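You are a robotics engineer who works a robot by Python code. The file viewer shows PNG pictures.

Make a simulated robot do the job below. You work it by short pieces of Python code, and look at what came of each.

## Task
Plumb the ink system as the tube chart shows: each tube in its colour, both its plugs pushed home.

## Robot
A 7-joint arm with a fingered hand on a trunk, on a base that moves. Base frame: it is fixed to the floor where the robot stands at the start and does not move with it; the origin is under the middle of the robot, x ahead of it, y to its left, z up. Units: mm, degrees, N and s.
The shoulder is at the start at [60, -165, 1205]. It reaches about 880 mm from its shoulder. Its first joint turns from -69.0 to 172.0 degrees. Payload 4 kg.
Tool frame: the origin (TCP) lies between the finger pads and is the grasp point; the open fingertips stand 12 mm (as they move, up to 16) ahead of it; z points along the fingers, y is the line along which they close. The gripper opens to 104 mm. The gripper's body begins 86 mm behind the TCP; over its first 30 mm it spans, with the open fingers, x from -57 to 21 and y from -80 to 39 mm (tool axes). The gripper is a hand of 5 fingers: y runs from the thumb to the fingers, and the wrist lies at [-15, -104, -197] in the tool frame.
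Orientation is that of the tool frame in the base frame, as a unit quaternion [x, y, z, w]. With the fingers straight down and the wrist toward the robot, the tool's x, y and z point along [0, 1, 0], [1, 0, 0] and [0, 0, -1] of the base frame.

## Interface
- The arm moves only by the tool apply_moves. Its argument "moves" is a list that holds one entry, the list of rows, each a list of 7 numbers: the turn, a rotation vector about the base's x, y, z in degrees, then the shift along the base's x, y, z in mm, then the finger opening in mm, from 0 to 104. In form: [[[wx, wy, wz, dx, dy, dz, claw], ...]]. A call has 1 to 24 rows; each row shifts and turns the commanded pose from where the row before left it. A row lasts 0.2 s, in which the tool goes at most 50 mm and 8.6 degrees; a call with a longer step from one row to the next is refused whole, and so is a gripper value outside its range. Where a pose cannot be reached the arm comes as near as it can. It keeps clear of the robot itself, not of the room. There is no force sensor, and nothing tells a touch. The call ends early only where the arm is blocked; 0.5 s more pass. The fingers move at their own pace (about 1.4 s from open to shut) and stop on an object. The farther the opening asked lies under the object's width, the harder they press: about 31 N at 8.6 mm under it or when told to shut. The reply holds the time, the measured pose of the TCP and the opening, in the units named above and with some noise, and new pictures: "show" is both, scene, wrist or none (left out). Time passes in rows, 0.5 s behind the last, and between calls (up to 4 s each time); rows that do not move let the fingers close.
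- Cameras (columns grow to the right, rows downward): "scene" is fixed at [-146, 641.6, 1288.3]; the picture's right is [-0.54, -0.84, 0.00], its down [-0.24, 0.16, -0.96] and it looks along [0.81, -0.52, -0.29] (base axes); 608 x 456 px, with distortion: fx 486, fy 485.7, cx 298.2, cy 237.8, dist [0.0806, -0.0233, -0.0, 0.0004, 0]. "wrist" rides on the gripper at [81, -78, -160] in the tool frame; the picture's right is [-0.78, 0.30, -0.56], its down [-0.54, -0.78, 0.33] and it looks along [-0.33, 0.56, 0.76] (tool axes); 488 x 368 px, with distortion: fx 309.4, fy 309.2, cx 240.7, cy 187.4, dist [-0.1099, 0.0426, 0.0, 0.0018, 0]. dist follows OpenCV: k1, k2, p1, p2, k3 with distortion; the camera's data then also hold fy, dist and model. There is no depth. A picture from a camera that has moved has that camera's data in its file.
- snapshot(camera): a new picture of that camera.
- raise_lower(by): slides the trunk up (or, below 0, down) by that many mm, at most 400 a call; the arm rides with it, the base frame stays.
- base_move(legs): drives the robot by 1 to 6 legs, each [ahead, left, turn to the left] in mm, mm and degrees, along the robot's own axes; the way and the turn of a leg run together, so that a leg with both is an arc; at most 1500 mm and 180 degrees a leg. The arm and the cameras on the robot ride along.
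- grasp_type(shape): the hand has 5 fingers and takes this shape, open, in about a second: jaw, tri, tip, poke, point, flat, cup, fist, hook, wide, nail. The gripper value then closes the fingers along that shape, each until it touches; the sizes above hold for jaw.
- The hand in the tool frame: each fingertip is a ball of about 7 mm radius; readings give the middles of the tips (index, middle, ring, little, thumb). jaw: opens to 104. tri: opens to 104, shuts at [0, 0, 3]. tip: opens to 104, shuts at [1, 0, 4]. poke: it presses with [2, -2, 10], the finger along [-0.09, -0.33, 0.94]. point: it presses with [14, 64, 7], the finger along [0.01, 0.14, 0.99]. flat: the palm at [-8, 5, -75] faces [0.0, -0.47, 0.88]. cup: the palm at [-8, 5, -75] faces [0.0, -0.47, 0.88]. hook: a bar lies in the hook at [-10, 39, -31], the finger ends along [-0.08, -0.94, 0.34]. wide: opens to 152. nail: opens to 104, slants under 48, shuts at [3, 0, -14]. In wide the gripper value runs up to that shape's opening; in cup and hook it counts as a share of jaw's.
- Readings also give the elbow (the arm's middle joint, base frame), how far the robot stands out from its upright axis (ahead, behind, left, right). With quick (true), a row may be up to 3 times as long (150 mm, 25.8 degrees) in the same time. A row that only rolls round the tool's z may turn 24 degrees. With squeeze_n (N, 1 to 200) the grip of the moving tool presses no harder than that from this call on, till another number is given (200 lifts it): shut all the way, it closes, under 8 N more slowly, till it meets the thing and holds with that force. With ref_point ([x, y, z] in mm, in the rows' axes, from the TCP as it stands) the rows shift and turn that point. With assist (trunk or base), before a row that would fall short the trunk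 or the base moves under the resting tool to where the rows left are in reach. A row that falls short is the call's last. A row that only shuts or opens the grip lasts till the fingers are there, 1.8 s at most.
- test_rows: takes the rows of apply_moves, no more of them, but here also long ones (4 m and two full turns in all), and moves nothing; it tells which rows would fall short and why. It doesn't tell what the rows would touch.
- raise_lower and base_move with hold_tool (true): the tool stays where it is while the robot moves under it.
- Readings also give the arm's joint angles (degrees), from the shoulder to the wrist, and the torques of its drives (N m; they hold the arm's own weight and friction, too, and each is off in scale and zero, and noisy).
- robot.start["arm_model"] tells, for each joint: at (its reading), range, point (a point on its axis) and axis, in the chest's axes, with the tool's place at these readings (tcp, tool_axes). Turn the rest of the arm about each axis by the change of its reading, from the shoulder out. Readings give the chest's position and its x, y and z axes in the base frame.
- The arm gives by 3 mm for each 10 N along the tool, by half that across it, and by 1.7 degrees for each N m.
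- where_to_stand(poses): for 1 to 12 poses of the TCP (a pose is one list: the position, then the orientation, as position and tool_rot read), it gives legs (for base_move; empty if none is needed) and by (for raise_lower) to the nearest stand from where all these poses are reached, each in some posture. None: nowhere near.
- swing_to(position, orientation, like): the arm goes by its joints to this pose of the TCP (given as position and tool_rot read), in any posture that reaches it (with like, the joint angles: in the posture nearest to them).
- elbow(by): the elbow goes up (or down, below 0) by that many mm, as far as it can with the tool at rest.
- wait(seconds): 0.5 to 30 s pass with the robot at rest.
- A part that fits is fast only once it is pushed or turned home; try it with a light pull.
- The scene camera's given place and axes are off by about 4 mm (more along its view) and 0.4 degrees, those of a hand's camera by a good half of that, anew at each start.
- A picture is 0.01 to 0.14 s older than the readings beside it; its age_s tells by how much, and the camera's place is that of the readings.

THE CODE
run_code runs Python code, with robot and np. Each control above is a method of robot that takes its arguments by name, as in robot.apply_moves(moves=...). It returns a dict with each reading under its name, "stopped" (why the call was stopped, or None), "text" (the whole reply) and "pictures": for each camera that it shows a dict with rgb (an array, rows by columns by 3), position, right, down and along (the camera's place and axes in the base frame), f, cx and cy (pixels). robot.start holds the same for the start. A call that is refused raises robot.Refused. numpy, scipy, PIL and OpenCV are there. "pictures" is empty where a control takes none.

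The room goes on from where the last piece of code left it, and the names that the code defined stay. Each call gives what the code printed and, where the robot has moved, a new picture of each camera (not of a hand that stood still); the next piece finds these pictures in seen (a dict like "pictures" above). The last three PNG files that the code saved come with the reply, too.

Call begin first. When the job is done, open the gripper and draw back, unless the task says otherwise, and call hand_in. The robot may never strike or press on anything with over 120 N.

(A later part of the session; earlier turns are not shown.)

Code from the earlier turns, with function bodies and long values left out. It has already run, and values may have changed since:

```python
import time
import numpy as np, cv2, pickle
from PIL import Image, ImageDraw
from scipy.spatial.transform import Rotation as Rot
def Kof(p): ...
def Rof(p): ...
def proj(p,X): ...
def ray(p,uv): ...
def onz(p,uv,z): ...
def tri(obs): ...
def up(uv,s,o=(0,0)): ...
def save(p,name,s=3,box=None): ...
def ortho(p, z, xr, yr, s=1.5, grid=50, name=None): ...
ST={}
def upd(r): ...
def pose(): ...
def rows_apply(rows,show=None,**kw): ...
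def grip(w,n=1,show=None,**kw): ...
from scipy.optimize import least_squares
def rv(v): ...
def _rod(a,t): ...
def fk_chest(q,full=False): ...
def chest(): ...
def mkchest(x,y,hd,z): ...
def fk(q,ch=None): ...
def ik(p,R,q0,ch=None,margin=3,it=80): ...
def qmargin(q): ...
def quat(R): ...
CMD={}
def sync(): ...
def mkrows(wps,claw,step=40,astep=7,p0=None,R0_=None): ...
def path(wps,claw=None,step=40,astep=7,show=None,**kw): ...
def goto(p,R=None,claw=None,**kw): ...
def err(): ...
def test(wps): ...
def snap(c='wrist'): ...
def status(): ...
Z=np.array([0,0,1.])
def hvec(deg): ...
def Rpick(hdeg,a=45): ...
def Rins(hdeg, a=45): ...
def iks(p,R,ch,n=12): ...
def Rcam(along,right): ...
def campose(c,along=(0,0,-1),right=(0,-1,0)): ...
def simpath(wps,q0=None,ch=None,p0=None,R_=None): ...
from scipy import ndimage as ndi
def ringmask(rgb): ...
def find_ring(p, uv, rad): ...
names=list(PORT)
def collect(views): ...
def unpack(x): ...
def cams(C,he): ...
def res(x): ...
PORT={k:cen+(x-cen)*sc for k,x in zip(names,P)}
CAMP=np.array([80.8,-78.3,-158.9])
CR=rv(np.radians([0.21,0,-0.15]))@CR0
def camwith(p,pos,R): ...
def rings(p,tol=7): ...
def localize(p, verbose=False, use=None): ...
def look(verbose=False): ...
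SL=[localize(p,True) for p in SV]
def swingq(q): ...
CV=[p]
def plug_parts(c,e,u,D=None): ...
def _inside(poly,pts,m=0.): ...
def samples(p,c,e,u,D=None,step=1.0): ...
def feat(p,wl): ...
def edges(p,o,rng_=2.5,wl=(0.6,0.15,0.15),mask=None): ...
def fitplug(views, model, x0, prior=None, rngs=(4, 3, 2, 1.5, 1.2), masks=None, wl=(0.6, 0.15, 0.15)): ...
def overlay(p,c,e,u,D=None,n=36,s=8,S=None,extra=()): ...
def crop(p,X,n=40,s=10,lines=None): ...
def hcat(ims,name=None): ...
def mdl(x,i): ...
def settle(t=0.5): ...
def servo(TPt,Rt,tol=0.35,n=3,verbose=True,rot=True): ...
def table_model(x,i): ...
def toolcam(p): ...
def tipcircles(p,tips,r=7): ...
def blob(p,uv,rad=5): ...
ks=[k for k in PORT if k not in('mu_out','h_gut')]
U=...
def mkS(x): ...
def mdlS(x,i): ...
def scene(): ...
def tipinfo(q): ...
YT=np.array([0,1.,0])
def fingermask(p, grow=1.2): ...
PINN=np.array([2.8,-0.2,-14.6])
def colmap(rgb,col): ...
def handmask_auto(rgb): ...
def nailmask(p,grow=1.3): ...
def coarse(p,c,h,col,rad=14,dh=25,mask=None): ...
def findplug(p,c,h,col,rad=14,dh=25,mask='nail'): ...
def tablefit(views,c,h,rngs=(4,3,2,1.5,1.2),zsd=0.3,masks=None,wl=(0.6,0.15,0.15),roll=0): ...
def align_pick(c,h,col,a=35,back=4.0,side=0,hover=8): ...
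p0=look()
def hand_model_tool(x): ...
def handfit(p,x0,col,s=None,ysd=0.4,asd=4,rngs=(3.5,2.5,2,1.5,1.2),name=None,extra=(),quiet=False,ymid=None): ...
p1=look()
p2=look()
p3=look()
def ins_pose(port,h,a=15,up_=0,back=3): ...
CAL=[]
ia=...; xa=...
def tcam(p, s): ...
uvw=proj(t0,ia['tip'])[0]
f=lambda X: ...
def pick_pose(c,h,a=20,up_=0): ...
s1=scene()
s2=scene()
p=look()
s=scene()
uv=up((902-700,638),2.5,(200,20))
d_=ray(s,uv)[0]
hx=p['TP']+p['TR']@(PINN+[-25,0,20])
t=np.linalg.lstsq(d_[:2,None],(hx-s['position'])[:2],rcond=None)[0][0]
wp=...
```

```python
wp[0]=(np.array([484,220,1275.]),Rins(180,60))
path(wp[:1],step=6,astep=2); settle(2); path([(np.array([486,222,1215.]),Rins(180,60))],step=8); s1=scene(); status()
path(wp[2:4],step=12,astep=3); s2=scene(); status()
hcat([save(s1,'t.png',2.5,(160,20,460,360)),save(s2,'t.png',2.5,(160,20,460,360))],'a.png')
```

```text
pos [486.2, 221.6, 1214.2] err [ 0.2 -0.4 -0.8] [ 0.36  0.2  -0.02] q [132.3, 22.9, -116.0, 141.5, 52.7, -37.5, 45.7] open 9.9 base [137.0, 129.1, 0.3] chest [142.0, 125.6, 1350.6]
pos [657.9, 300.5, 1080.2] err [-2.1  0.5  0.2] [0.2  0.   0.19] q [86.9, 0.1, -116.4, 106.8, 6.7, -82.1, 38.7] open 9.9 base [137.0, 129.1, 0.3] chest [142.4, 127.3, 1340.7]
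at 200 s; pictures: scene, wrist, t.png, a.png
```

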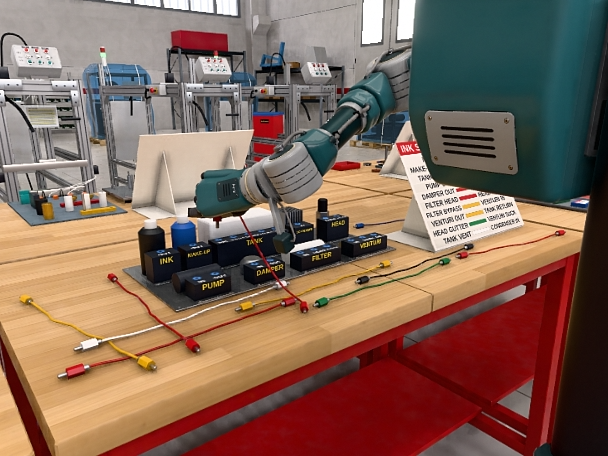

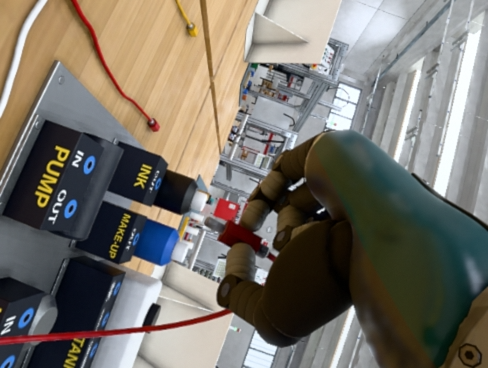

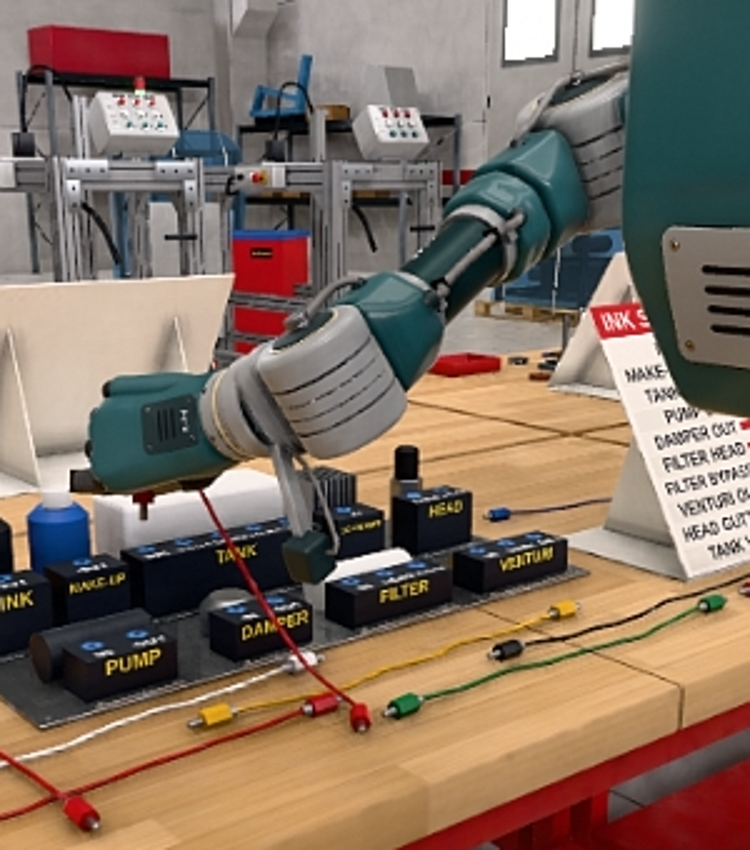

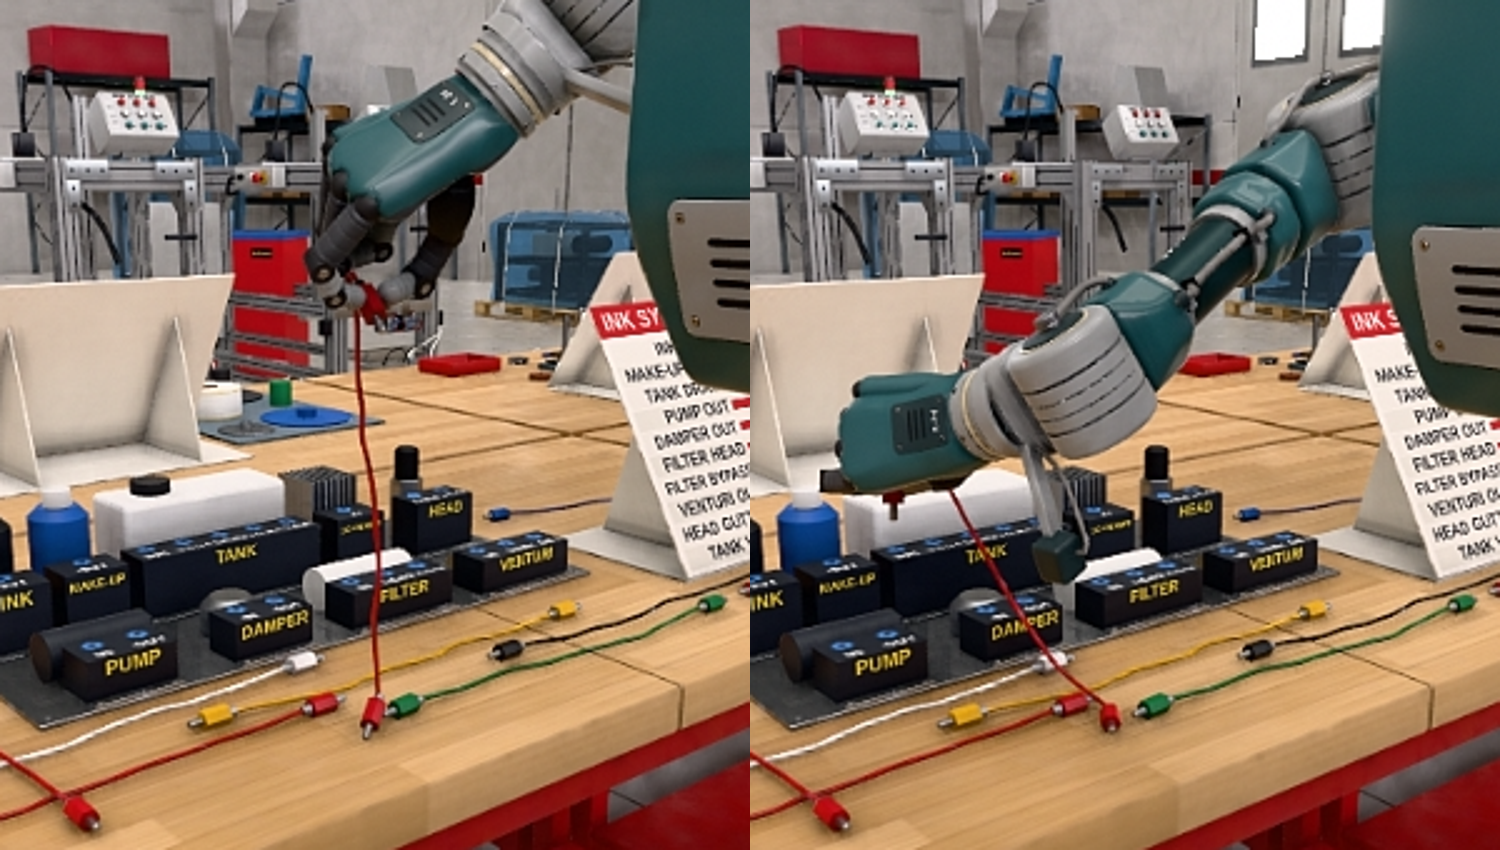

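```python
xh,ih=handfit(p,[4.8,-2.2,-11.8,16,4.5,5],'red',asd=10,ysd=1.5,name='h.png')
lib16=r'''
def Rfor(e,h,tilt=0):
    # tool orientation with plug axis e (tool) down and the closing axis as for heading h; tilt raises the hand
    yw=np.cross(hvec(h),Z);yt=YT-e*(e@YT);yt/=np.linalg.norm(yt)
    A=np.c_[e,yt,np.cross(e,yt)];B=np.c_[-Z,yw,np.cross(-Z,yw)]
    R=B@A.T
    return rv(yw*np.radians(tilt))@R
def tip_pose(tip,e,port,h,up_,tilt=0,off=(0,0)):
    R=Rfor(e,h,tilt);return PORT[port]+np.array([off[0],off[1],up_])-R@tip,R
'''
open('lib16.py','w').write(lib16); exec(lib16)
tip,e=ih['tip'],ih['e']
for tl in (0,3): 
    P_,R_=tip_pose(tip,e,'p_in',155,0,tl);print(tl,P_,'cam',P_+R_@CAMP)
print(simpath([tip_pose(tip,e,'p_in',155,60),tip_pose(tip,e,'p_in',155,0)]),test([tip_pose(tip,e,'p_in',155,60),tip_pose(tip,e,'p_in',155,0)]))
```

```text
hand: c [ 4.23 -1.46 -9.99] ang [13.24  4.58  2.74] tip [26.21  0.35 -4.82] pinch at -1.9 off [-0.69 -2.06  3.63] n 117 med 0.16 cost 34
0 [727.52 321.48 966.76] cam [536.15 320.87 930.87]
3 [728.66 320.95 966.16] cam [535.81 321.03 939.39]
(True, array([  72.,  -13., -128.,   71.,   -2.,  -75.,   40.]), 10) every row is in reach
fingertips at the last pose, as now bent (base frame): [[719.0, 339.0, 966.0], [677.0, 344.0, 989.0], [675.0, 345.0, 1006.0], [672.0, 346.0, 1019.0], [708.0, 318.0, 968.0]]
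at 200 s; pictures: scene, wrist, h.png
```

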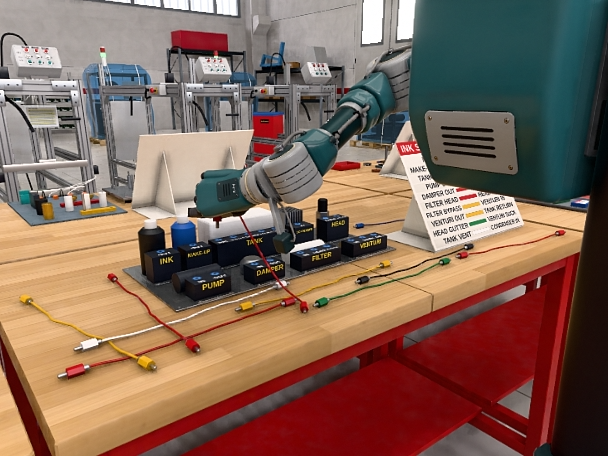

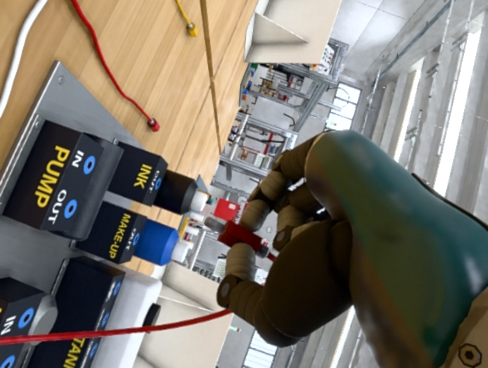

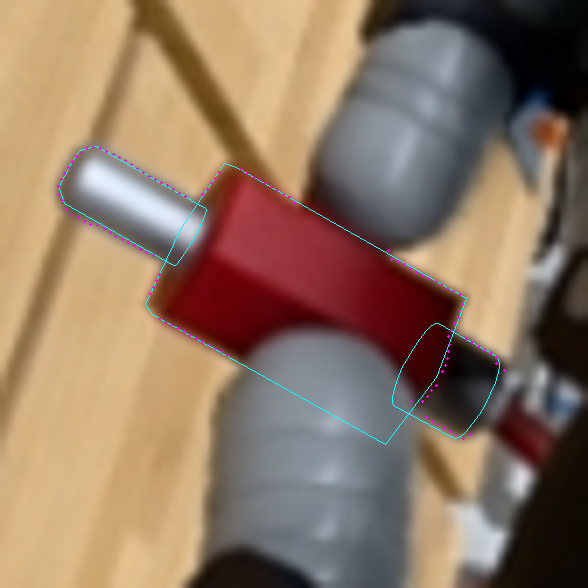

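```python
tip=np.array([26.3,0.1,-5.0]); xh[3]=14; e=hand_model_tool(xh)[1]
HV=[]
for u_ in (50,30,15):
    P_,R_=tip_pose(tip,e,'p_in',155,u_,2)
    goto(P_,R_,step=12,astep=3); q=look(True); HV.append(q); print(u_,'e',P_-q['TP'],'cam',q['position'])
def upright(p,X,n=70,s=6,lines=None):
    uv=proj(p,X)[0];uz=proj(p,np.array(X)+Z)[0]-uv;ang=np.degrees(np.arctan2(uz[1],uz[0]))+90
    im,box=crop(p,X,int(n*1.42),s,lines);im=im.rotate(ang,Image.BICUBIC);w=im.width//2
    return im.crop((w-n*s,w-n*s,w+n*s,w+n*s))
def ringlines(p,ks,dz=0,r=8.25):
    th=np.linspace(0,2*np.pi,40);return [(proj(p,PORT[k]+np.c_[r*np.cos(th),r*np.sin(th),dz+0*th]),(255,255,0)) for k in ks]
hcat([upright(q,PORT['p_in']+[0,-15,12],60,5,ringlines(q,['p_in','p_out'])) for q in HV],'a.png')
status()
```

```text
50 e [ 0.82 -0.12  1.08] cam [535.24 320.24 988.  ]
30 e [ 0.63 -1.16  1.36] cam [535.44 321.34 967.65]
15 e [ 1.68 -1.52  0.26] cam [534.39 321.79 953.75]
pos [727.9, 322.4, 981.9] err [-0.95  1.28  0.67] [0.35 0.08 0.42] q [59.8, -5.1, -107.4, 73.1, -16.6, -71.0, 23.3] open 10.0 base [137.0, 129.1, 0.3] chest [142.7, 127.3, 1355.0]
at 205 s; pictures: scene, wrist, a.png
```

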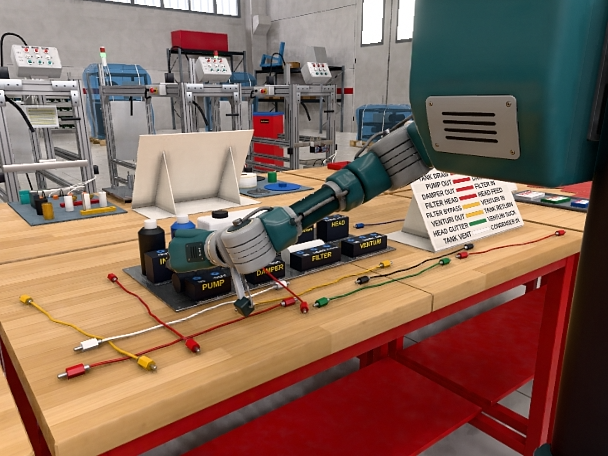

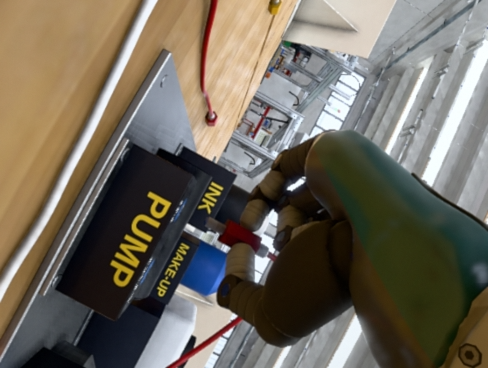

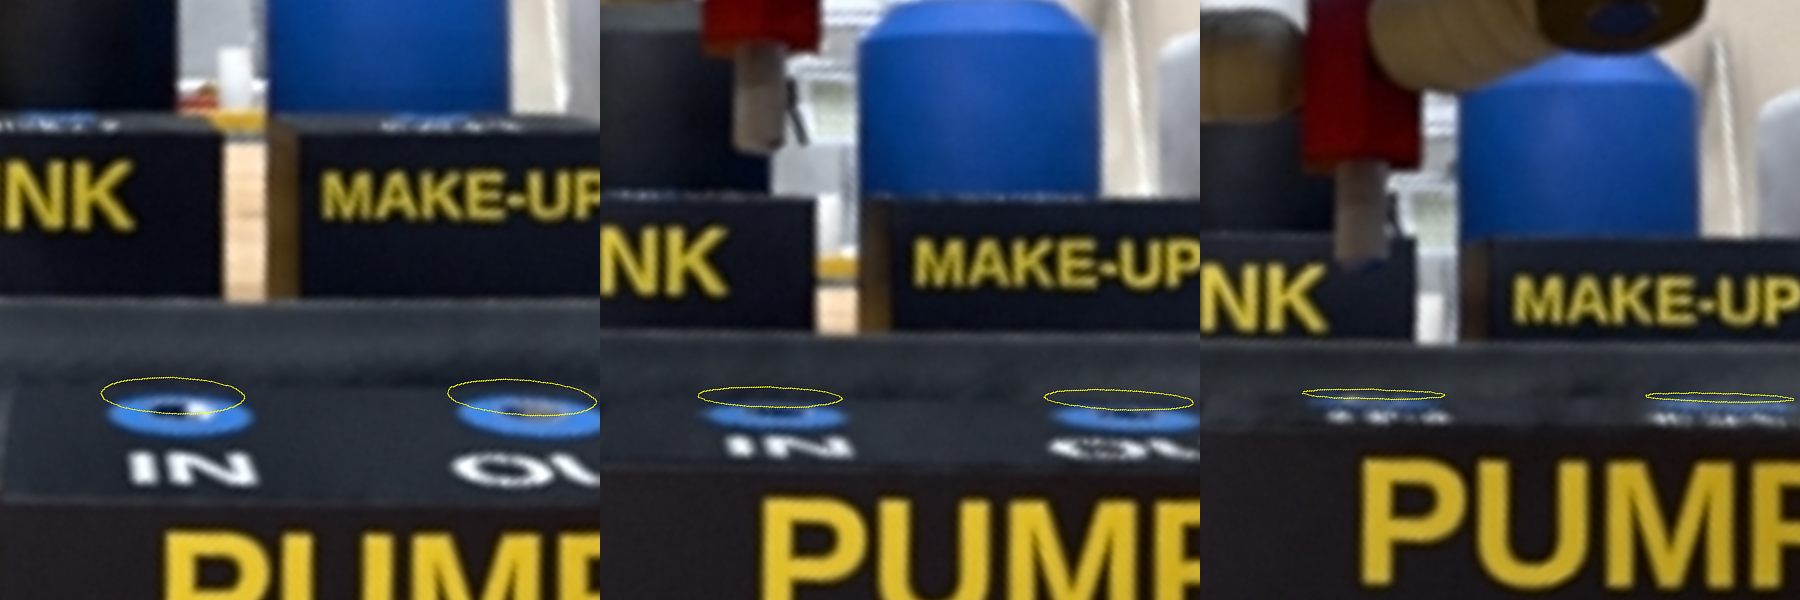

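```python
lib17=r'''
RO,RI=8.1,3.7
def find_ring2(p,X,search=6):
    uv=proj(p,X)[0];v=X-p['position'];sc=p['f']/(v@p['along']);n=int(RO*sc*1.25+4);S=6
    u0,v0=int(round(uv[0])),int(round(uv[1]));N=n+search
    B=np.pad(ringmask(p['rgb']).astype('f4'),N,constant_values=np.nan)[v0:v0+2*N+1,u0:u0+2*N+1]
    if B.shape!=(2*N+1,2*N+1): return None
    th=np.linspace(0,2*np.pi,48,endpoint=False);m=np.zeros(((2*N+1)*S,)*2,'f4')
    for r,val in((RO,1.),(RI,0.)):
        q=(proj(p,X+np.c_[r*np.cos(th),r*np.sin(th),0*th])-[u0-N,v0-N]+.5)*S-.5
        # area-true fill
        cq=q.mean(0);dq=q-cq;q=q-0.45*dq/np.linalg.norm(dq,axis=1)[:,None]
        cv2.fillPoly(m,[(q*16).round().astype('i4')],val,shift=4)
    T=cv2.GaussianBlur(cv2.resize(m,(2*N+1,2*N+1),interpolation=cv2.INTER_AREA),(0,0),0.7)
    if T.sum()<6: return None
    Wm=ndi.binary_dilation(T>0.1*T.max(),iterations=2)
    B0=np.nan_to_num(B);t=(T-T[Wm].mean())*Wm
    cc=cv2.matchTemplate(B0,t[search:-search,search:-search].astype('f4'),cv2.TM_CCORR);i,j=np.unravel_index(cc.argmax(),cc.shape)
    sh0=np.array([j-search,i-search],float);yy,xx=np.nonzero(Wm);yy=yy+int(sh0[1]);xx=xx+int(sh0[0])
    if yy.min()<0 or xx.min()<0 or yy.max()>2*N or xx.max()>2*N: return None
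    b=B[yy,xx]
    if np.isnan(b).any(): return None
    Tf=ndi.spline_filter(T,3)
    f=lambda x: x[2]*ndi.map_coordinates(Tf,[yy-x[1],xx-x[0]],order=3,prefilter=False)+x[3]-b
    s=least_squares(f,[sh0[0],sh0[1],max(30,b.max()),10.],loss='soft_l1',f_scale=8)
    r2=1-np.mean(s.fun**2)/b.var()
    if s.x[2]<35 or r2<0.86: return None
    return uv+s.x[:2],r2,s.x[2]
def rings(p,search=7,maxd=700):
    o=[]
    for k in PORT:
        v=PORT[k]-p['position'];dist=np.linalg.norm(v)
        if k in FILLED or v@p['along']<0.65*dist or dist>maxd or -v[2]/dist<0.09: continue
        uv=proj(p,PORT[k])[0]
        if not(3<uv[0]<485 and 3<uv[1]<365): continue
        f=find_ring2(p,PORT[k],search)
        if f is not None: o.append((k,f[0]))
    return o
'''
FILLED=set()
open('lib17.py','w').write(lib17); exec(lib17)
VW=SL+CV+[c_[0] for c_ in CAL]+HV[:2]+[p0,p1,p2,p3,p]
t0=time.time();OB=[rings(v) for v in VW];print(time.time()-t0,[len(o) for o in OB])
for v,o in list(zip(VW,OB))[:2]: print(np.array([u-dict(v['rings']).get(k,u) for k,u in o]).T)
print(OB[21],OB[22])
```

```text
6.84431529045105 [15, 9, 10, 13, 12, 8, 9, 7, 5, 9, 14, 12, 8, 7, 7, 7, 13, 8, 6, 8, 3, 0, 0, 2, 3, 3, 11, 8]
[[-0.09 -0.05 -0.03  0.03 -0.01  0.01  0.04  0.03  0.04 -0.02 -0.02  0.02  0.02  0.07  0.05]
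 [-0.09 -0.07 -0.09 -0.11 -0.14 -0.09 -0.07 -0.05 -0.05 -0.   -0.01 -0.04  0.02 -0.04 -0.01]]
[[-0.04 -0.02  0.02  0.04  0.07  0.07  0.06  0.    0.07]
 [-0.06 -0.06 -0.1  -0.08 -0.13 -0.1  -0.08 -0.    0.03]]
[] []
at 205 s; pictures: none, as the robot has not moved
```

```python
VW2=[(v,o) for v,o in zip(VW,OB) if len(o)>=2]
def mkports(g):
    th=np.radians(g[2]);r=np.array([np.sin(th),-np.cos(th),0]);n=np.array([np.cos(th),np.sin(th),0]);o=np.array([g[0],g[1],0])
    D={}
    for k,t in RPOS.items():
        back=k in BACK; D[k]=o+r*t+n*(g[5] if back else 0)+Z*(g[4] if back else g[3])
    return D
BACK=names[:10]
th=np.radians(5.05);r_=np.array([np.sin(th),-np.cos(th),0]);n_=np.array([np.cos(th),np.sin(th),0])
print({k:(round((PORT[k]-PORT['p_in'])@r_,2),round((PORT[k]-PORT['p_in'])@n_,2)) for k in PORT})
RPOS={k:float(np.round((PORT[k]-PORT['p_in'])@r_)) for k in PORT};print(RPOS)
def res(x):
    D=mkports(x[:6]);cp=x[6:9];cr=rv(np.radians(x[9:12]))@CR;r=[]
    for i,(v,o) in enumerate(VW2):
        d=x[12+6*i:18+6*i];R=rv(np.radians(d[3:]))@v['tR'];c=camwith(v,v['tp']+d[:3]+R@cp,cr@R.T)
        r+=[((proj(c,[D[k] for k,_ in o])-np.array([u for _,u in o]))/0.12).ravel(),d[:3]/0.7,d[3:]/0.12]
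    return np.concatenate(r)
x0=np.r_[PORT['p_in'][:2],5.05,942.4,966.6,137,CAMP,0,0,0,np.zeros(6*len(VW2))]
sol=least_squares(res,x0,loss='soft_l1');sd=np.sqrt(np.diag(np.linalg.inv(sol.jac.T@sol.jac)))
print(sol.x[:12],sd[:12]);print(sol.x[12:].reshape(-1,6)); print(np.sqrt(np.mean(sol.fun**2)))
```

```text
{'ink_out': (np.float64(-14.75), np.float64(136.8)), 'mu_out': (np.float64(60.17), np.float64(136.8)), 't_ink': (np.float64(125.13), np.float64(136.71)), 't_mu': (np.float64(165.12), np.float64(136.66)), 't_draw': (np.float64(205.1), np.float64(136.66)), 't_ret': (np.float64(245.06), np.float64(136.65)), 't_vent': (np.float64(285.09), np.float64(136.72)), 'cond': (np.float64(358.03), np.float64(136.7)), 'h_feed': (np.float64(454.88), np.float64(136.84)), 'h_gut': (np.float64(494.9), np.float64(136.79)), 'p_in': (np.float64(0.0), np.float64(0.0)), 'p_out': (np.float64(40.08), np.float64(0.01)), 'd_in': (np.float64(135.03), np.float64(0.0)), 'd_out': (np.float64(175.06), np.float64(0.01)), 'f_in': (np.float64(260.02), np.float64(-0.04)), 'f_head': (np.float64(300.05), np.float64(-0.03)), 'f_byp': (np.float64(339.98), np.float64(-0.04)), 'v_in': (np.float64(419.96), np.float64(-0.05)), 'v_suck': (np.float64(460.02), np.float64(-0.03)), 'v_out': (np.float64(500.02), np.float64(-0.02))}
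{'ink_out': -15.0, 'mu_out': 60.0, 't_ink': 125.0, 't_mu': 165.0, 't_draw': 205.0, 't_ret': 245.0, 't_vent': 285.0, 'cond': 358.0, 'h_feed': 455.0, 'h_gut': 495.0, 'p_in': 0.0, 'p_out': 40.0, 'd_in': 135.0, 'd_out': 175.0, 'f_in': 260.0, 'f_head': 300.0, 'f_byp': 340.0, 'v_in': 420.0, 'v_suck': 460.0, 'v_out': 500.0}
[ 718.2   324.17    5.02  941.69  965.56  136.87   80.63  -76.16 -158.1     0.07    0.01   -0.02] [0.37 0.36 0.05 0.43 0.47 0.05 0.33 0.42 0.46 0.05 0.03 0.05]
[[ 0.06 -0.02  1.01 -0.04 -0.02 -0.06]
 [-0.01 -0.79  0.55 -0.12  0.04  0.07]
 [ 0.39 -0.16 -0.37 -0.06 -0.01  0.1 ]
 [-0.11 -0.2   0.07 -0.09  0.02  0.08]
 [ 0.21 -0.08  0.07 -0.07 -0.03  0.08]
 [-1.06  0.06  0.65 -0.06  0.    0.08]
 [ 0.01 -0.14  1.17  0.07 -0.03 -0.18]
 [ 0.09  0.34 -0.42  0.08  0.02 -0.18]
 [ 0.02  0.69 -0.31  0.02  0.    0.03]
 [-0.14  0.09 -0.6  -0.    0.08 -0.04]
 [-0.02  0.71 -0.4   0.05 -0.02 -0.16]
 [-0.56 -0.35  0.99 -0.09  0.1   0.04]
 [-0.11 -0.17 -0.08  0.05 -0.   -0.05]
 [ 0.04 -0.6   0.45  0.05 -0.05 -0.06]
 [-0.2  -0.38  0.38  0.1  -0.03 -0.02]
 [ 0.32 -0.75 -0.16  0.1   0.02 -0.01]
 [-0.24 -0.35 -0.46 -0.08  0.03  0.  ]
 [ 0.09  0.28 -0.12  0.18  0.02 -0.02]
 [ 0.38 -0.01 -0.19 -0.03  0.01  0.14]
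 [ 0.04  0.17 -0.17 -0.02 -0.07 -0.01]
 [-0.06 -0.11  0.13  0.03 -0.05 -0.03]
 [ 0.38  0.72 -0.19  0.01  0.03  0.08]
 [ 1.16  0.89 -0.1  -0.    0.03  0.1 ]
 [-0.05  0.32 -1.06  0.06  0.1   0.  ]
 [-1.09  0.85  0.19  0.06  0.02  0.03]
 [ 0.08 -0.53 -0.08 -0.   -0.11 -0.01]]
0.4054666872747417
at 205 s; pictures: none, as the robot has not moved
```

```python
for q in HV[:2]:
    for k in ('p_in','p_out'):
        v=PORT[k]-q['position'];print(k,v@q['along']/np.linalg.norm(v),-v[2]/np.linalg.norm(v),proj(q,PORT[k]),find_ring2(q,PORT[k],8),find_ring2(q,PORT[k]-Z*2,8))
B=ringmask(HV[0]['rgb']);uv=proj(HV[0],PORT['p_in'])[0].round().astype(int)
print(B[uv[1]-16:uv[1]+17:2,uv[0]-14:uv[0]+12].astype(int))
```

```text
p_in 0.9404812637663825 0.24306755343080005 [[130.88 180.07]] None None
p_out 0.8912146176088098 0.23471477751162792 [[ 97.44 241.16]] None None
p_in 0.9669882661636289 0.13759767514249654 [[160.64 198.39]] None None
p_out 0.913988381345396 0.13250867794279111 [[127.49 259.65]] None None
[[ 12  13  14  15  14  14  15  16  15  15  15  14  14  14  15  16  16  16  15  15  16  15  15  16  16  15]
 [ 13  14  14  14  14  14  14  15  15  15  14  15  16  21  30  39  42  35  25  18  15  15  16  16  15  15]
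 [ 14  15  15   9   9  11  15  14  14  15  18  26  44  70  98 118 118  93  57  29  18  15  16  16  16  15]
 [ 15  14  14  14  14  15  14  14  17  24  43  74 112 144 164 169 155 118  70  33  17  14  15  14  15  15]
 [ 15  14  14  13  13  13  14  19  32  61  99 134 156 165 168 165 143  99  53  26  17  15  15  15  14  15]
 [ 14  15  15  14  15  17  24  42  76 114 139 141 126 115 119 125 107  68  34  19  15  15  15  15  15  14]
 [ 15  14  14  14  16  27  54  92 128 138 122  92  70  72  91  95  72  41  21  15  14  15  14  14  15  14]
 [ 14  14  13  17  29  59 101 134 138 111  73  50  55  75  85  69  43  24  15  14  14  15  15  15  15  14]
 [ 14  14  18  30  61 103 134 134 104  66  46  53  75  84  67  42  24  17  15  14  14  14  14  15  14  14]
 [ 15  17  28  57  99 131 132 100  64  48  54  72  79  63  38  22  16  15  14  13  12  13  14  14  13  14]
 [ 16  25  50  94 134 144 117  59  42  46  75  71  53  32  19  16  15  15  14  15  14  14  14  15  15  15]
 [ 21  39  79 127 157 157 136 114 101  91  73  49  29  18  14  14  14  13  13  15  15  15  14  15  15  16]
 [ 28  58 106 150 171 172 159 135 102  66  38  23  17  15  14  13  14  15  15  15  15  14  15  14  14  15]
 [ 30  61 105 141 151 138 111  78  48  27  17  14  14  14  14  14  14  14  14  14  14  15  15  15  14  15]
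 [ 22  37  58  75  73  58  39  25  18  15  14  14  14  13  14  14  14  13  14  14  14  15  15  15  15  14]
 [ 16  17  19  21  20  18  17  15  14  14  15  15  14  14  14  14  15  15  15  16  16  15  14  15  15  14]
 [ 15  15  14  15  14  15  15  15  15  15  15  14  14  14  14  14  14  14  14  15  16  16  16  15  15  13]]
at 205 s; pictures: none, as the robot has not moved
```

```python
lib17=lib17.replace("(0,0),0.7)","(0,0),1.35)").replace("r2<0.86","r2<0.9");open('lib17.py','w').write(lib17); exec(lib17)
for q in HV[:2]:
    for k in ('p_in','p_out'): print(k,find_ring2(q,PORT[k],8))
print([np.round(find_ring2(SL[1],PORT[k])[1:],3) for k in ('ink_out','t_ink','p_in')])
OB=[rings(v) for v in VW];print([len(o) for o in OB])
VW2=[(v,o) for v,o in zip(VW,OB) if len(o)>=2]
x0=np.r_[PORT['p_in'][:2],5.05,942.4,966.6,137,CAMP,0,0,0,np.zeros(6*len(VW2))]
sol=least_squares(res,x0,loss='soft_l1');sd=np.sqrt(np.diag(np.linalg.inv(sol.jac.T@sol.jac)))
print(sol.x[:12],sd[:12]);print(sol.x[12:].reshape(-1,6)[18:]); print(np.sqrt(np.mean(sol.fun**2)))
```

```text
p_in (array([126.66, 179.45]), np.float64(0.9000302630666823), np.float64(175.06291191620167))
p_out None
p_in (array([156.6 , 197.53]), np.float64(0.9494943968912258), np.float64(169.10238039717703))
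p_out (array([123.23, 259.36]), np.float64(0.9430029235745245), np.float64(174.38247142652853))
[array([  0.95, 166.6 ]), array([  0.95, 161.92]), array([  0.96, 161.6 ])]
[15, 9, 10, 13, 12, 7, 9, 7, 5, 9, 14, 12, 8, 7, 7, 7, 12, 8, 6, 8, 3, 1, 2, 2, 2, 3, 11, 8]
[ 718.23  324.24    5.01  941.38  965.28  136.82   80.56  -76.12 -157.9     0.07    0.01   -0.03] [0.36 0.33 0.05 0.4  0.45 0.05 0.32 0.42 0.43 0.05 0.03 0.05]
[[ 0.26  0.07 -0.17 -0.03  0.01  0.14]
 [-0.05  0.25 -0.36 -0.02 -0.05 -0.  ]
 [-0.14 -0.14 -0.04  0.02 -0.04  0.  ]
 [ 0.37 -0.17  0.71  0.01 -0.    0.  ]
 [ 0.31  0.75 -0.2   0.01  0.03  0.08]
 [ 0.84  0.82 -0.04 -0.01  0.02  0.12]
 [-0.13  0.32 -1.06  0.06  0.1  -0.  ]
 [-1.07  0.81  0.2   0.06  0.03  0.04]
 [ 0.04 -0.51 -0.08 -0.   -0.09 -0.01]]
0.418675096623766
at 205 s; pictures: none, as the robot has not moved
```

```python
G=sol.x[:6].copy();PORT=mkports(G);CAMP=sol.x[6:9].copy();CR=rv(np.radians(sol.x[9:12]))@CR;ZP=907.2
th=np.radians(G[2]);RV=np.array([np.sin(th),-np.cos(th),0]);NV=np.array([np.cos(th),np.sin(th),0]);PO=np.array([G[0],G[1],0])
lib17=lib17.replace("r2<0.9","r2<0.87");open('lib17.py','w').write(lib17); exec(lib17)
lib18=r'''
def PW(r,n,z): return PO+np.multiply.outer(r,RV)+np.multiply.outer(n,NV)+np.multiply.outer(z,Z)
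def toplate(X): X=np.array(X)-PO; return np.array([X@RV,X@NV,X[...,2]]).T
def readcam(p):
    R=CR@p['tR'].T; pos=p['tp']+p['tR']@CAMP
    return camwith(p,pos,R)
def solvecam(q,X,U,sig,verbose=False,psd=0.7,rsd=0.12):
    q0=readcam(q);pos=q0['position'];R=Rof(q0)
    def mk(x):
        D=rv(np.radians(x[3:]));return camwith(q,q['tp']+x[:3]+D@(pos-q['tp']),R@D.T)
    f=lambda x: np.r_[((proj(mk(x),X)-U)/np.array(sig)[:,None]).ravel(),x[:3]/psd,x[3:]/rsd]
    s=least_squares(f,np.zeros(6),loss='soft_l1');o=mk(s.x);o['corr']=s.x;o['res']=np.linalg.norm(proj(o,X)-U,axis=1)
    o['sd']=np.sqrt(np.diag(np.linalg.inv(s.jac.T@s.jac)))
    return o
def fin(q):
    q['TR']=Rof(q).T@CR; q['TP']=q['position']-q['TR']@CAMP; return q
def localize(p,verbose=False):
    q=readcam(p);o=rings(q);q['nr']=len(o);q['rings']=o
    if o:
        q=solvecam(q,np.array([PORT[k] for k,_ in o]),np.array([u for _,u in o]),[0.12]*len(o))
        if verbose: print('rings',[k for k,_ in o],'corr',q['corr'],'res',q['res'].max().round(2))
    return fin(q)
def face(p,n,rr,zr,s=4):
    r=np.arange(rr[0],rr[1],1/s);z=np.arange(zr[1],zr[0],-1/s);Rr,Zz=np.meshgrid(r,z)
    uv=proj(p,PW(Rr.ravel(),np.full(Rr.size,n),Zz.ravel())).astype('f4').reshape(len(z),len(r),2)
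    return cv2.remap(np.ascontiguousarray(p['rgb']),uv[...,0],uv[...,1],cv2.INTER_CUBIC),uv
'''
open('lib18.py','w').write(lib18); exec(lib18)
SL=[localize(v) for v in SL];CV=[localize(v) for v in CV];HV=[localize(v,True) for v in HV]
# scene camera again
X=np.array([PORT[k] for k in ks]);sS=least_squares(lambda x:np.r_[((proj(mkS(x),X)-U)/0.15).ravel(),x[:3]/4,x[3:]/0.4],np.zeros(6),loss='soft_l1');SC=mkS(sS.x);print(sS.x)
def yel(im): a=im.astype('f4');return (a[...,0]+a[...,1])/2
A=face(HV[1],-30,(-25,65),(915,945))[0];Bb=face(CV[0],-30,(-25,65),(915,945))[0];Cc=face(HV[0],-30,(-25,65),(915,945))[0]
for dd in (26,28,30,32,34):
    a_=yel(face(HV[1],-dd,(-10,50),(920,938))[0]);b_=yel(face(CV[0],-dd,(-15,55),(915,943))[0]);cc=cv2.matchTemplate(b_,a_,cv2.TM_CCOEFF_NORMED);print(dd,cc.max(),(np.array(np.unravel_index(cc.argmax(),cc.shape))-20)/4)
Image.fromarray(np.vstack([np.hstack([A,Bb,Cc])])).save('a.png')
Image.fromarray(np.vstack([face(CV[0],136.8-30,(-60,540),(900,975),3)[0],face(HV[0],136.8-30,(-60,540),(900,975),3)[0],face(CV[0],-30,(-60,540),(900,975),3)[0]])).save('b.png')
```

```text
rings ['p_in', 'p_out'] corr [ 0.49 -0.87 -0.02 -0.02 -0.02  0.01] res 0.04
rings ['p_in', 'p_out'] corr [ 0.36 -0.15  0.7   0.   -0.01  0.01] res 0.03
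[-1.23  3.23  0.47 -0.04 -0.4  -0.41]
26 0.87687683 [ 2. -4.]
28 0.880582 [ 1. -2.]
30 0.8850743 [0.25 0.  ]
32 0.88407856 [-0.75  2.  ]
34 0.8811796 [-1.5  4. ]
at 205 s; pictures: a.png, b.png
```

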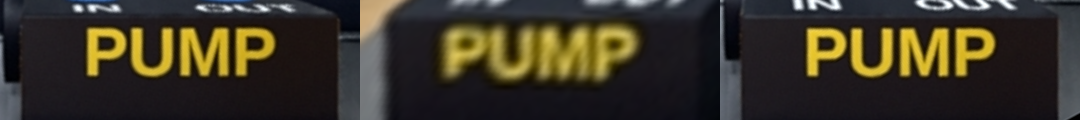

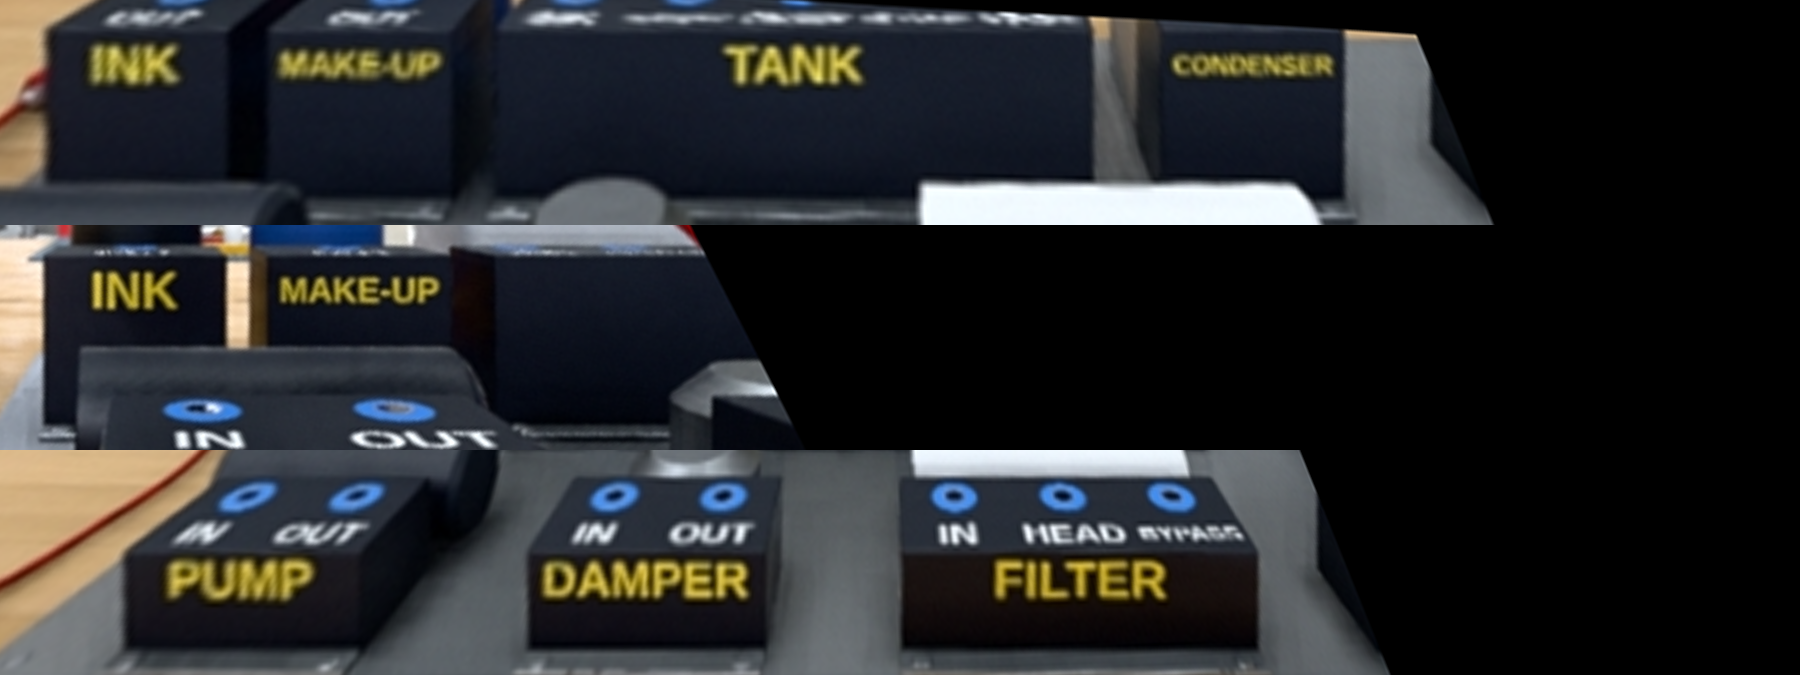

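```python
lib19=r'''
NB=136.82
WDEF={'PUMP':(-30,-6,46,931.5),'DAMPER':(-30,119,191,931.5),'FILTER':(-30,270,331,931.5),'VENTURI':(-30,420,500,931.5),
      'INK':(NB-30,-31,1,953.5),'MAKEUP':(NB-30,31,88,953.5),'TANK':(NB-30,180,230,953.5),'COND':(NB-30,329,386,953.5),'HEAD':(NB-30,450,500,953.5)}
def wordimg(p,w,pad=0):
    n,r0,r1,zc=WDEF[w];im,uv=face(p,n,(r0-pad,r1+pad),(zc-8.5-pad,zc+8.5+pad))
    a=im.astype('f4');y=(a[...,0]+a[...,1])/2
    ok=(uv[...,0]>1)&(uv[...,0]<486)&(uv[...,1]>1)&(uv[...,1]<366)
    c=PW((r0+r1)/2,n,zc);v=p['position']-c;d=np.linalg.norm(v)
    cosv=-(v@NV)/d
    return y,ok,(d/309.4/max(cosv,1e-3) if (-v@p['along'])>0.6*d and cosv>0.3 else 99),im
def learn(p,words):
    for w in words:
        y,ok,rs,im=wordimg(p,w)
        if ok.all() and rs<99: WT[w]=(y,rs,im);print('learnt',w,'%.2f mm/px'%rs)
def wordobs(p,pad=4):
    X=[];U=[];S=[];N=[]
    for w,(T,rt,_) in WT.items():
        y,ok,rs,_=wordimg(p,w,pad)
        if rs>1.9: continue
        n,r0,r1,zc=WDEF[w];sg=lambda a,b: 4*0.6*np.sqrt(max(a*a-b*b,0))+0.3
        Tb=cv2.GaussianBlur(T,(0,0),sg(rs,rt));yb=cv2.GaussianBlur(y,(0,0),sg(rt,rs))
        k=max(2,int((r1-r0)/15));ed=np.linspace(0,T.shape[1],k+1).astype(int);P=pad*4
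        for a,b in zip(ed[:-1],ed[1:]):
            if not ok[P//2:-P//2,a+P//2:b+P+P//2].all(): continue
            t=Tb[:,a:b]
            if t.std()<12: continue
            cc=cv2.matchTemplate(yb[:,a:b+2*P],t,cv2.TM_CCOEFF_NORMED);i,j=np.unravel_index(cc.argmax(),cc.shape)
            if cc[i,j]<0.93 or i in(0,cc.shape[0]-1) or j in(0,cc.shape[1]-1): continue
            di=0.5*(cc[i-1,j]-cc[i+1,j])/(cc[i-1,j]-2*cc[i,j]+cc[i+1,j]);dj=0.5*(cc[i,j-1]-cc[i,j+1])/(cc[i,j-1]-2*cc[i,j]+cc[i,j+1])
            rc=r0+(a+b)/8;X.append(PW(rc,n,zc));U.append(proj(p,PW(rc+(j+dj-P)/4,n,zc-(i+di-P)/4))[0]);S.append(0.15*max(1,rt/rs));N.append(w)
    return X,U,S,N
def localize(p,verbose=False,words=True):
    q=readcam(p);o=rings(q)
    X=[PORT[k] for k,_ in o];U=[u for _,u in o];S=[0.12]*len(o);N=[]
    if len(o)>=2: q=solvecam(q,np.array(X),np.array(U),S)
    if words and len(o)<6:
        X2,U2,S2,N=wordobs(q);X+=X2;U+=U2;S+=S2
    if X:
        q=solvecam(q,np.array(X),np.array(U),S)
        if verbose: print('rings',[k for k,_ in o],'words',{w:N.count(w) for w in set(N)},'corr',q['corr'],'res',q['res'].max().round(2),'sd',q['sd'][:3])
    q['nr']=len(o);q['nw']=len(N);q['rings']=o
    return fin(q)
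'''
WT={}
open('lib19.py','w').write(lib19); exec(lib19)
learn(CV[0],['DAMPER','FILTER','TANK','COND']);learn(HV[0],['PUMP','INK','MAKEUP'])
for v in HV+[CV[1],CV[3],p0]: localize(v,True)
q=look(True)
Pd,Rd=tip_pose(tip,e,'p_in',155,15,2);print(Pd-q['TP'])
# in-hand again with the new calibration
obs=[]
for i,uv in [(0,(75,207)),(2,(164,268)),(3,(170,283)),(4,(160,286))]:
    pp,s=CAL[i];c_,e_,u_=hand_model_tool(xa);u0=proj(s,pp['TP']+pp['TR']@c_)[0]
    pn=localize(pp);obs.append((tcam(pn,camwith(s,SC['position'],Rof(SC))),up(uv,8,(int(u0[0])-22,int(u0[1])-22))))
t0=toolcam(CAL[0][0])
f=lambda X:np.r_[(proj(t0,X)[0]-uvw)*3,np.concatenate([proj(c_,X)[0]-u for c_,u in obs])]
so=least_squares(f,ia['tip']);print('tip by both cameras',so.x,so.fun)
xh0,ih0=handfit(localize(CAL[0][0]),[4.8,0,-11,16,4.5,5],'red',asd=10,ysd=1.5)
xh,ih=handfit(localize(p),[4.8,0,-11,16,4.5,5],'red',asd=10,ysd=1.5)
def show_hand(q,x,name=None,n=42,s=7):
    c_,e_,u_=hand_model_tool(x);return overlay(toolcam(q),c_,e_,u_,n=n,s=s)
hcat([ih0['ims'][0],ih['ims'][0],show_hand(q,xh)],'a.png')
```

```text
learnt DAMPER 1.46 mm/px
learnt FILTER 1.42 mm/px
learnt TANK 1.62 mm/px
learnt COND 1.72 mm/px
learnt PUMP 0.58 mm/px
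learnt INK 0.94 mm/px
learnt MAKEUP 1.00 mm/px
rings ['p_in', 'p_out'] words {'PUMP': 3, 'MAKEUP': 3, 'INK': 2} corr [ 0.49 -0.87 -0.02 -0.02 -0.02  0.01] res 0.04 sd [0.21 0.09 0.07]
rings ['p_in', 'p_out'] words {'PUMP': 3, 'MAKEUP': 3, 'INK': 2} corr [ 0.26 -0.09  0.67 -0.03 -0.    0.  ] res 0.12 sd [0.24 0.08 0.06]
rings [] words {'PUMP': 3, 'MAKEUP': 3, 'INK': 2} corr [ 0.39 -1.12 -0.89 -0.04  0.02 -0.01] res 0.05 sd [0.3  0.07 0.06]
rings ['p_in', 'p_out', 'd_in', 'd_out', 'f_in', 'f_head', 'f_byp'] words {} corr [-0.   -0.6   0.39  0.04 -0.04 -0.06] res 0.09 sd [0.24 0.35 0.5 ]
rings ['p_in', 'p_out', 'd_in', 'd_out', 'f_in', 'f_head', 'f_byp'] words {} corr [ 0.29 -0.77 -0.21  0.1   0.03 -0.02] res 0.08 sd [0.13 0.24 0.37]
rings ['d_out', 'f_in'] words {'DAMPER': 4} corr [ 0.49  0.58 -0.32  0.    0.03  0.12] res 0.07 sd [0.37 0.51 0.43]
rings [] words {'PUMP': 3, 'MAKEUP': 3, 'INK': 2} corr [ 0.39 -1.12 -0.89 -0.04  0.02 -0.01] res 0.04 sd [0.3  0.07 0.06]
[ 1.65 -0.47 -0.8 ]
tip by both cameras [26.3   1.41 -4.63] [-0.15 -0.03  0.6  -0.5  -0.58  0.32  0.13 -0.72  0.07 -0.3 ]
hand: c [  4.29   0.05 -10.27] ang [16.28  4.43 -0.16] tip [25.96  1.8  -3.94] pinch at -2.4 off [-0.95 -0.28  3.34] n 118 med 0.16 cost 36
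hand: c [ 3.98  0.45 -9.01] ang [13.42  4.7   3.08] tip [25.93  2.31 -3.77] pinch at -2.0 off [-1.08 -0.16  4.57] n 110 med 0.15 cost 31
at 205 s; pictures: a.png
```

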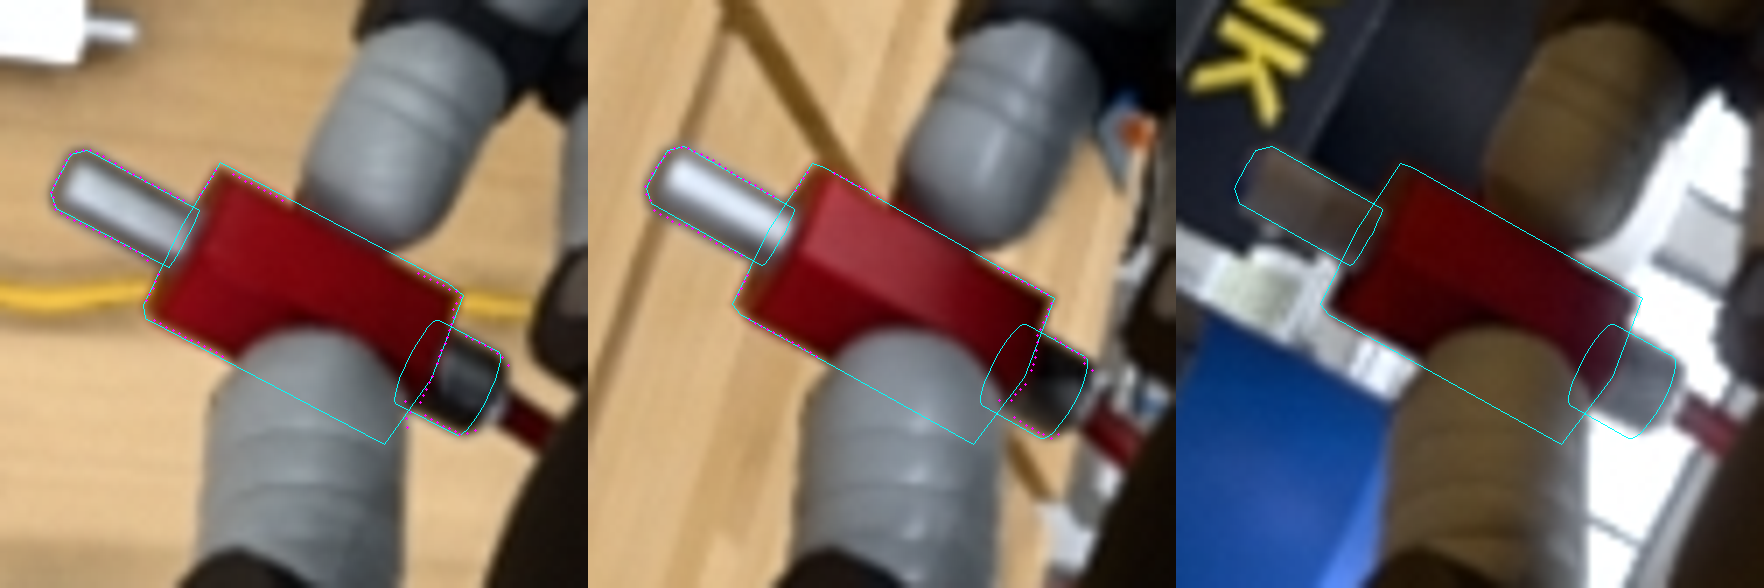

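```python
lib20=r'''
def force(tau0):
    c,C=chest();a,A,pts,ax=fk_chest(np.array(ST['joint angles']),True)
    J=(np.cross(ax,a-pts)/1000)@C.T
    w=np.array([.3,.3,.4,.6,2,2,3])[:,None]
    return -np.linalg.lstsq(J*w,(np.array(ST['joint torques'])-tau0)*w[:,0],rcond=None)[0]
def tiprel(q,tip,port):
    d=q['TP']+q['TR']@tip-PORT[port];return np.array([d@RV,d@NV,d[2]])
def step_to(q,tip,Rt,port,up_,off=(0,0),gain=1.0,zgain=1.0,rot=True,step=4):
    # correct the commanded pose so that the tip comes to the wanted place
    want=PORT[port]+RV*off[0]+NV*off[1]+Z*up_;now=q['TP']+q['TR']@tip;d=want-now;d[:2]*=gain;d[2]*=zgain
    w=Rot.from_matrix(Rt@q['TR'].T).as_rotvec()
    Rn=rv(w)@CMD['R'] if rot and np.degrees(np.linalg.norm(w))>0.7 else CMD['R']
    goto(CMD['p']+CMD['R']@tip+d-Rn@tip,Rn,step=step)
    return look()
'''
open('lib20.py','w').write(lib20); exec(lib20)
tip=np.array([26.15,1.75,-4.3]);xh[3]=14.2;e=hand_model_tool(xh)[1];Rt=Rfor(e,155,2)
ims=[]
for u_ in (8,3,3):
    q=step_to(q,tip,Rt,'p_in',u_);print(u_,tiprel(q,tip,'p_in'),q['nw'],q['TR']@e,ST['joint torques'])
tau0=np.array(ST['joint torques']);ims.append(upright(q,PORT['p_in']+Z*10,40,6))
z0=CMD['p'][2]
for i in range(4):
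    d=tiprel(q,tip,'p_in');goto(CMD['p']-Z*2-0.6*(RV*d[0]+NV*d[1])*(d[2]>0.5),step=2);q=look();print('cmd dz %.1f'%(CMD['p'][2]-z0),tiprel(q,tip,'p_in'),'F',force(tau0),tipinfo(q));ims.append(upright(q,PORT['p_in']+Z*10,40,6))
hcat([ims[0],ims[2],ims[4]],'a.png');show_hand(q,xh).save('b.png')
```

```text
8 [ 0.83 -0.12  8.42] 8 [-0.03  0.02 -1.  ] [15.71, -3.81, 5.56, 2.97, -1.07, -0.36, 0.08]
3 [-0.64  0.55  2.98] 7 [-0.03  0.02 -1.  ] [14.94, -4.67, 5.28, 3.43, -1.06, -0.45, 0.08]
3 [-0.02 -0.33  2.75] 6 [-0.03  0.02 -1.  ] [14.73, -4.51, 5.21, 3.52, -1.09, -0.27, 0.09]
cmd dz -2.0 [ 1.82 -0.67  0.73] F [ 0.97 -0.27 -0.32] open 10.0 idx [  3.3  12.5 -14.5] thb [  2.8 -11.7 -14.5] dist 24.2
cmd dz -4.0 [-0.95 -0.23 -0.22] F [ 2.11  0.01 -0.77] open 10.0 idx [  3.3  12.5 -14.5] thb [  2.8 -11.7 -14.5] dist 24.2
cmd dz -6.0 [-0.78  0.32 -2.51] F [ 2.62 -0.19  1.69] open 10.0 idx [  3.3  12.5 -14.5] thb [  2.8 -11.7 -14.5] dist 24.2
cmd dz -8.0 [-0.42  0.53 -3.44] F [2.77 0.18 2.12] open 9.9 idx [  3.3  12.5 -14.5] thb [  2.8 -11.7 -14.5] dist 24.2
at 210 s; pictures: scene, wrist, a.png, b.png
```

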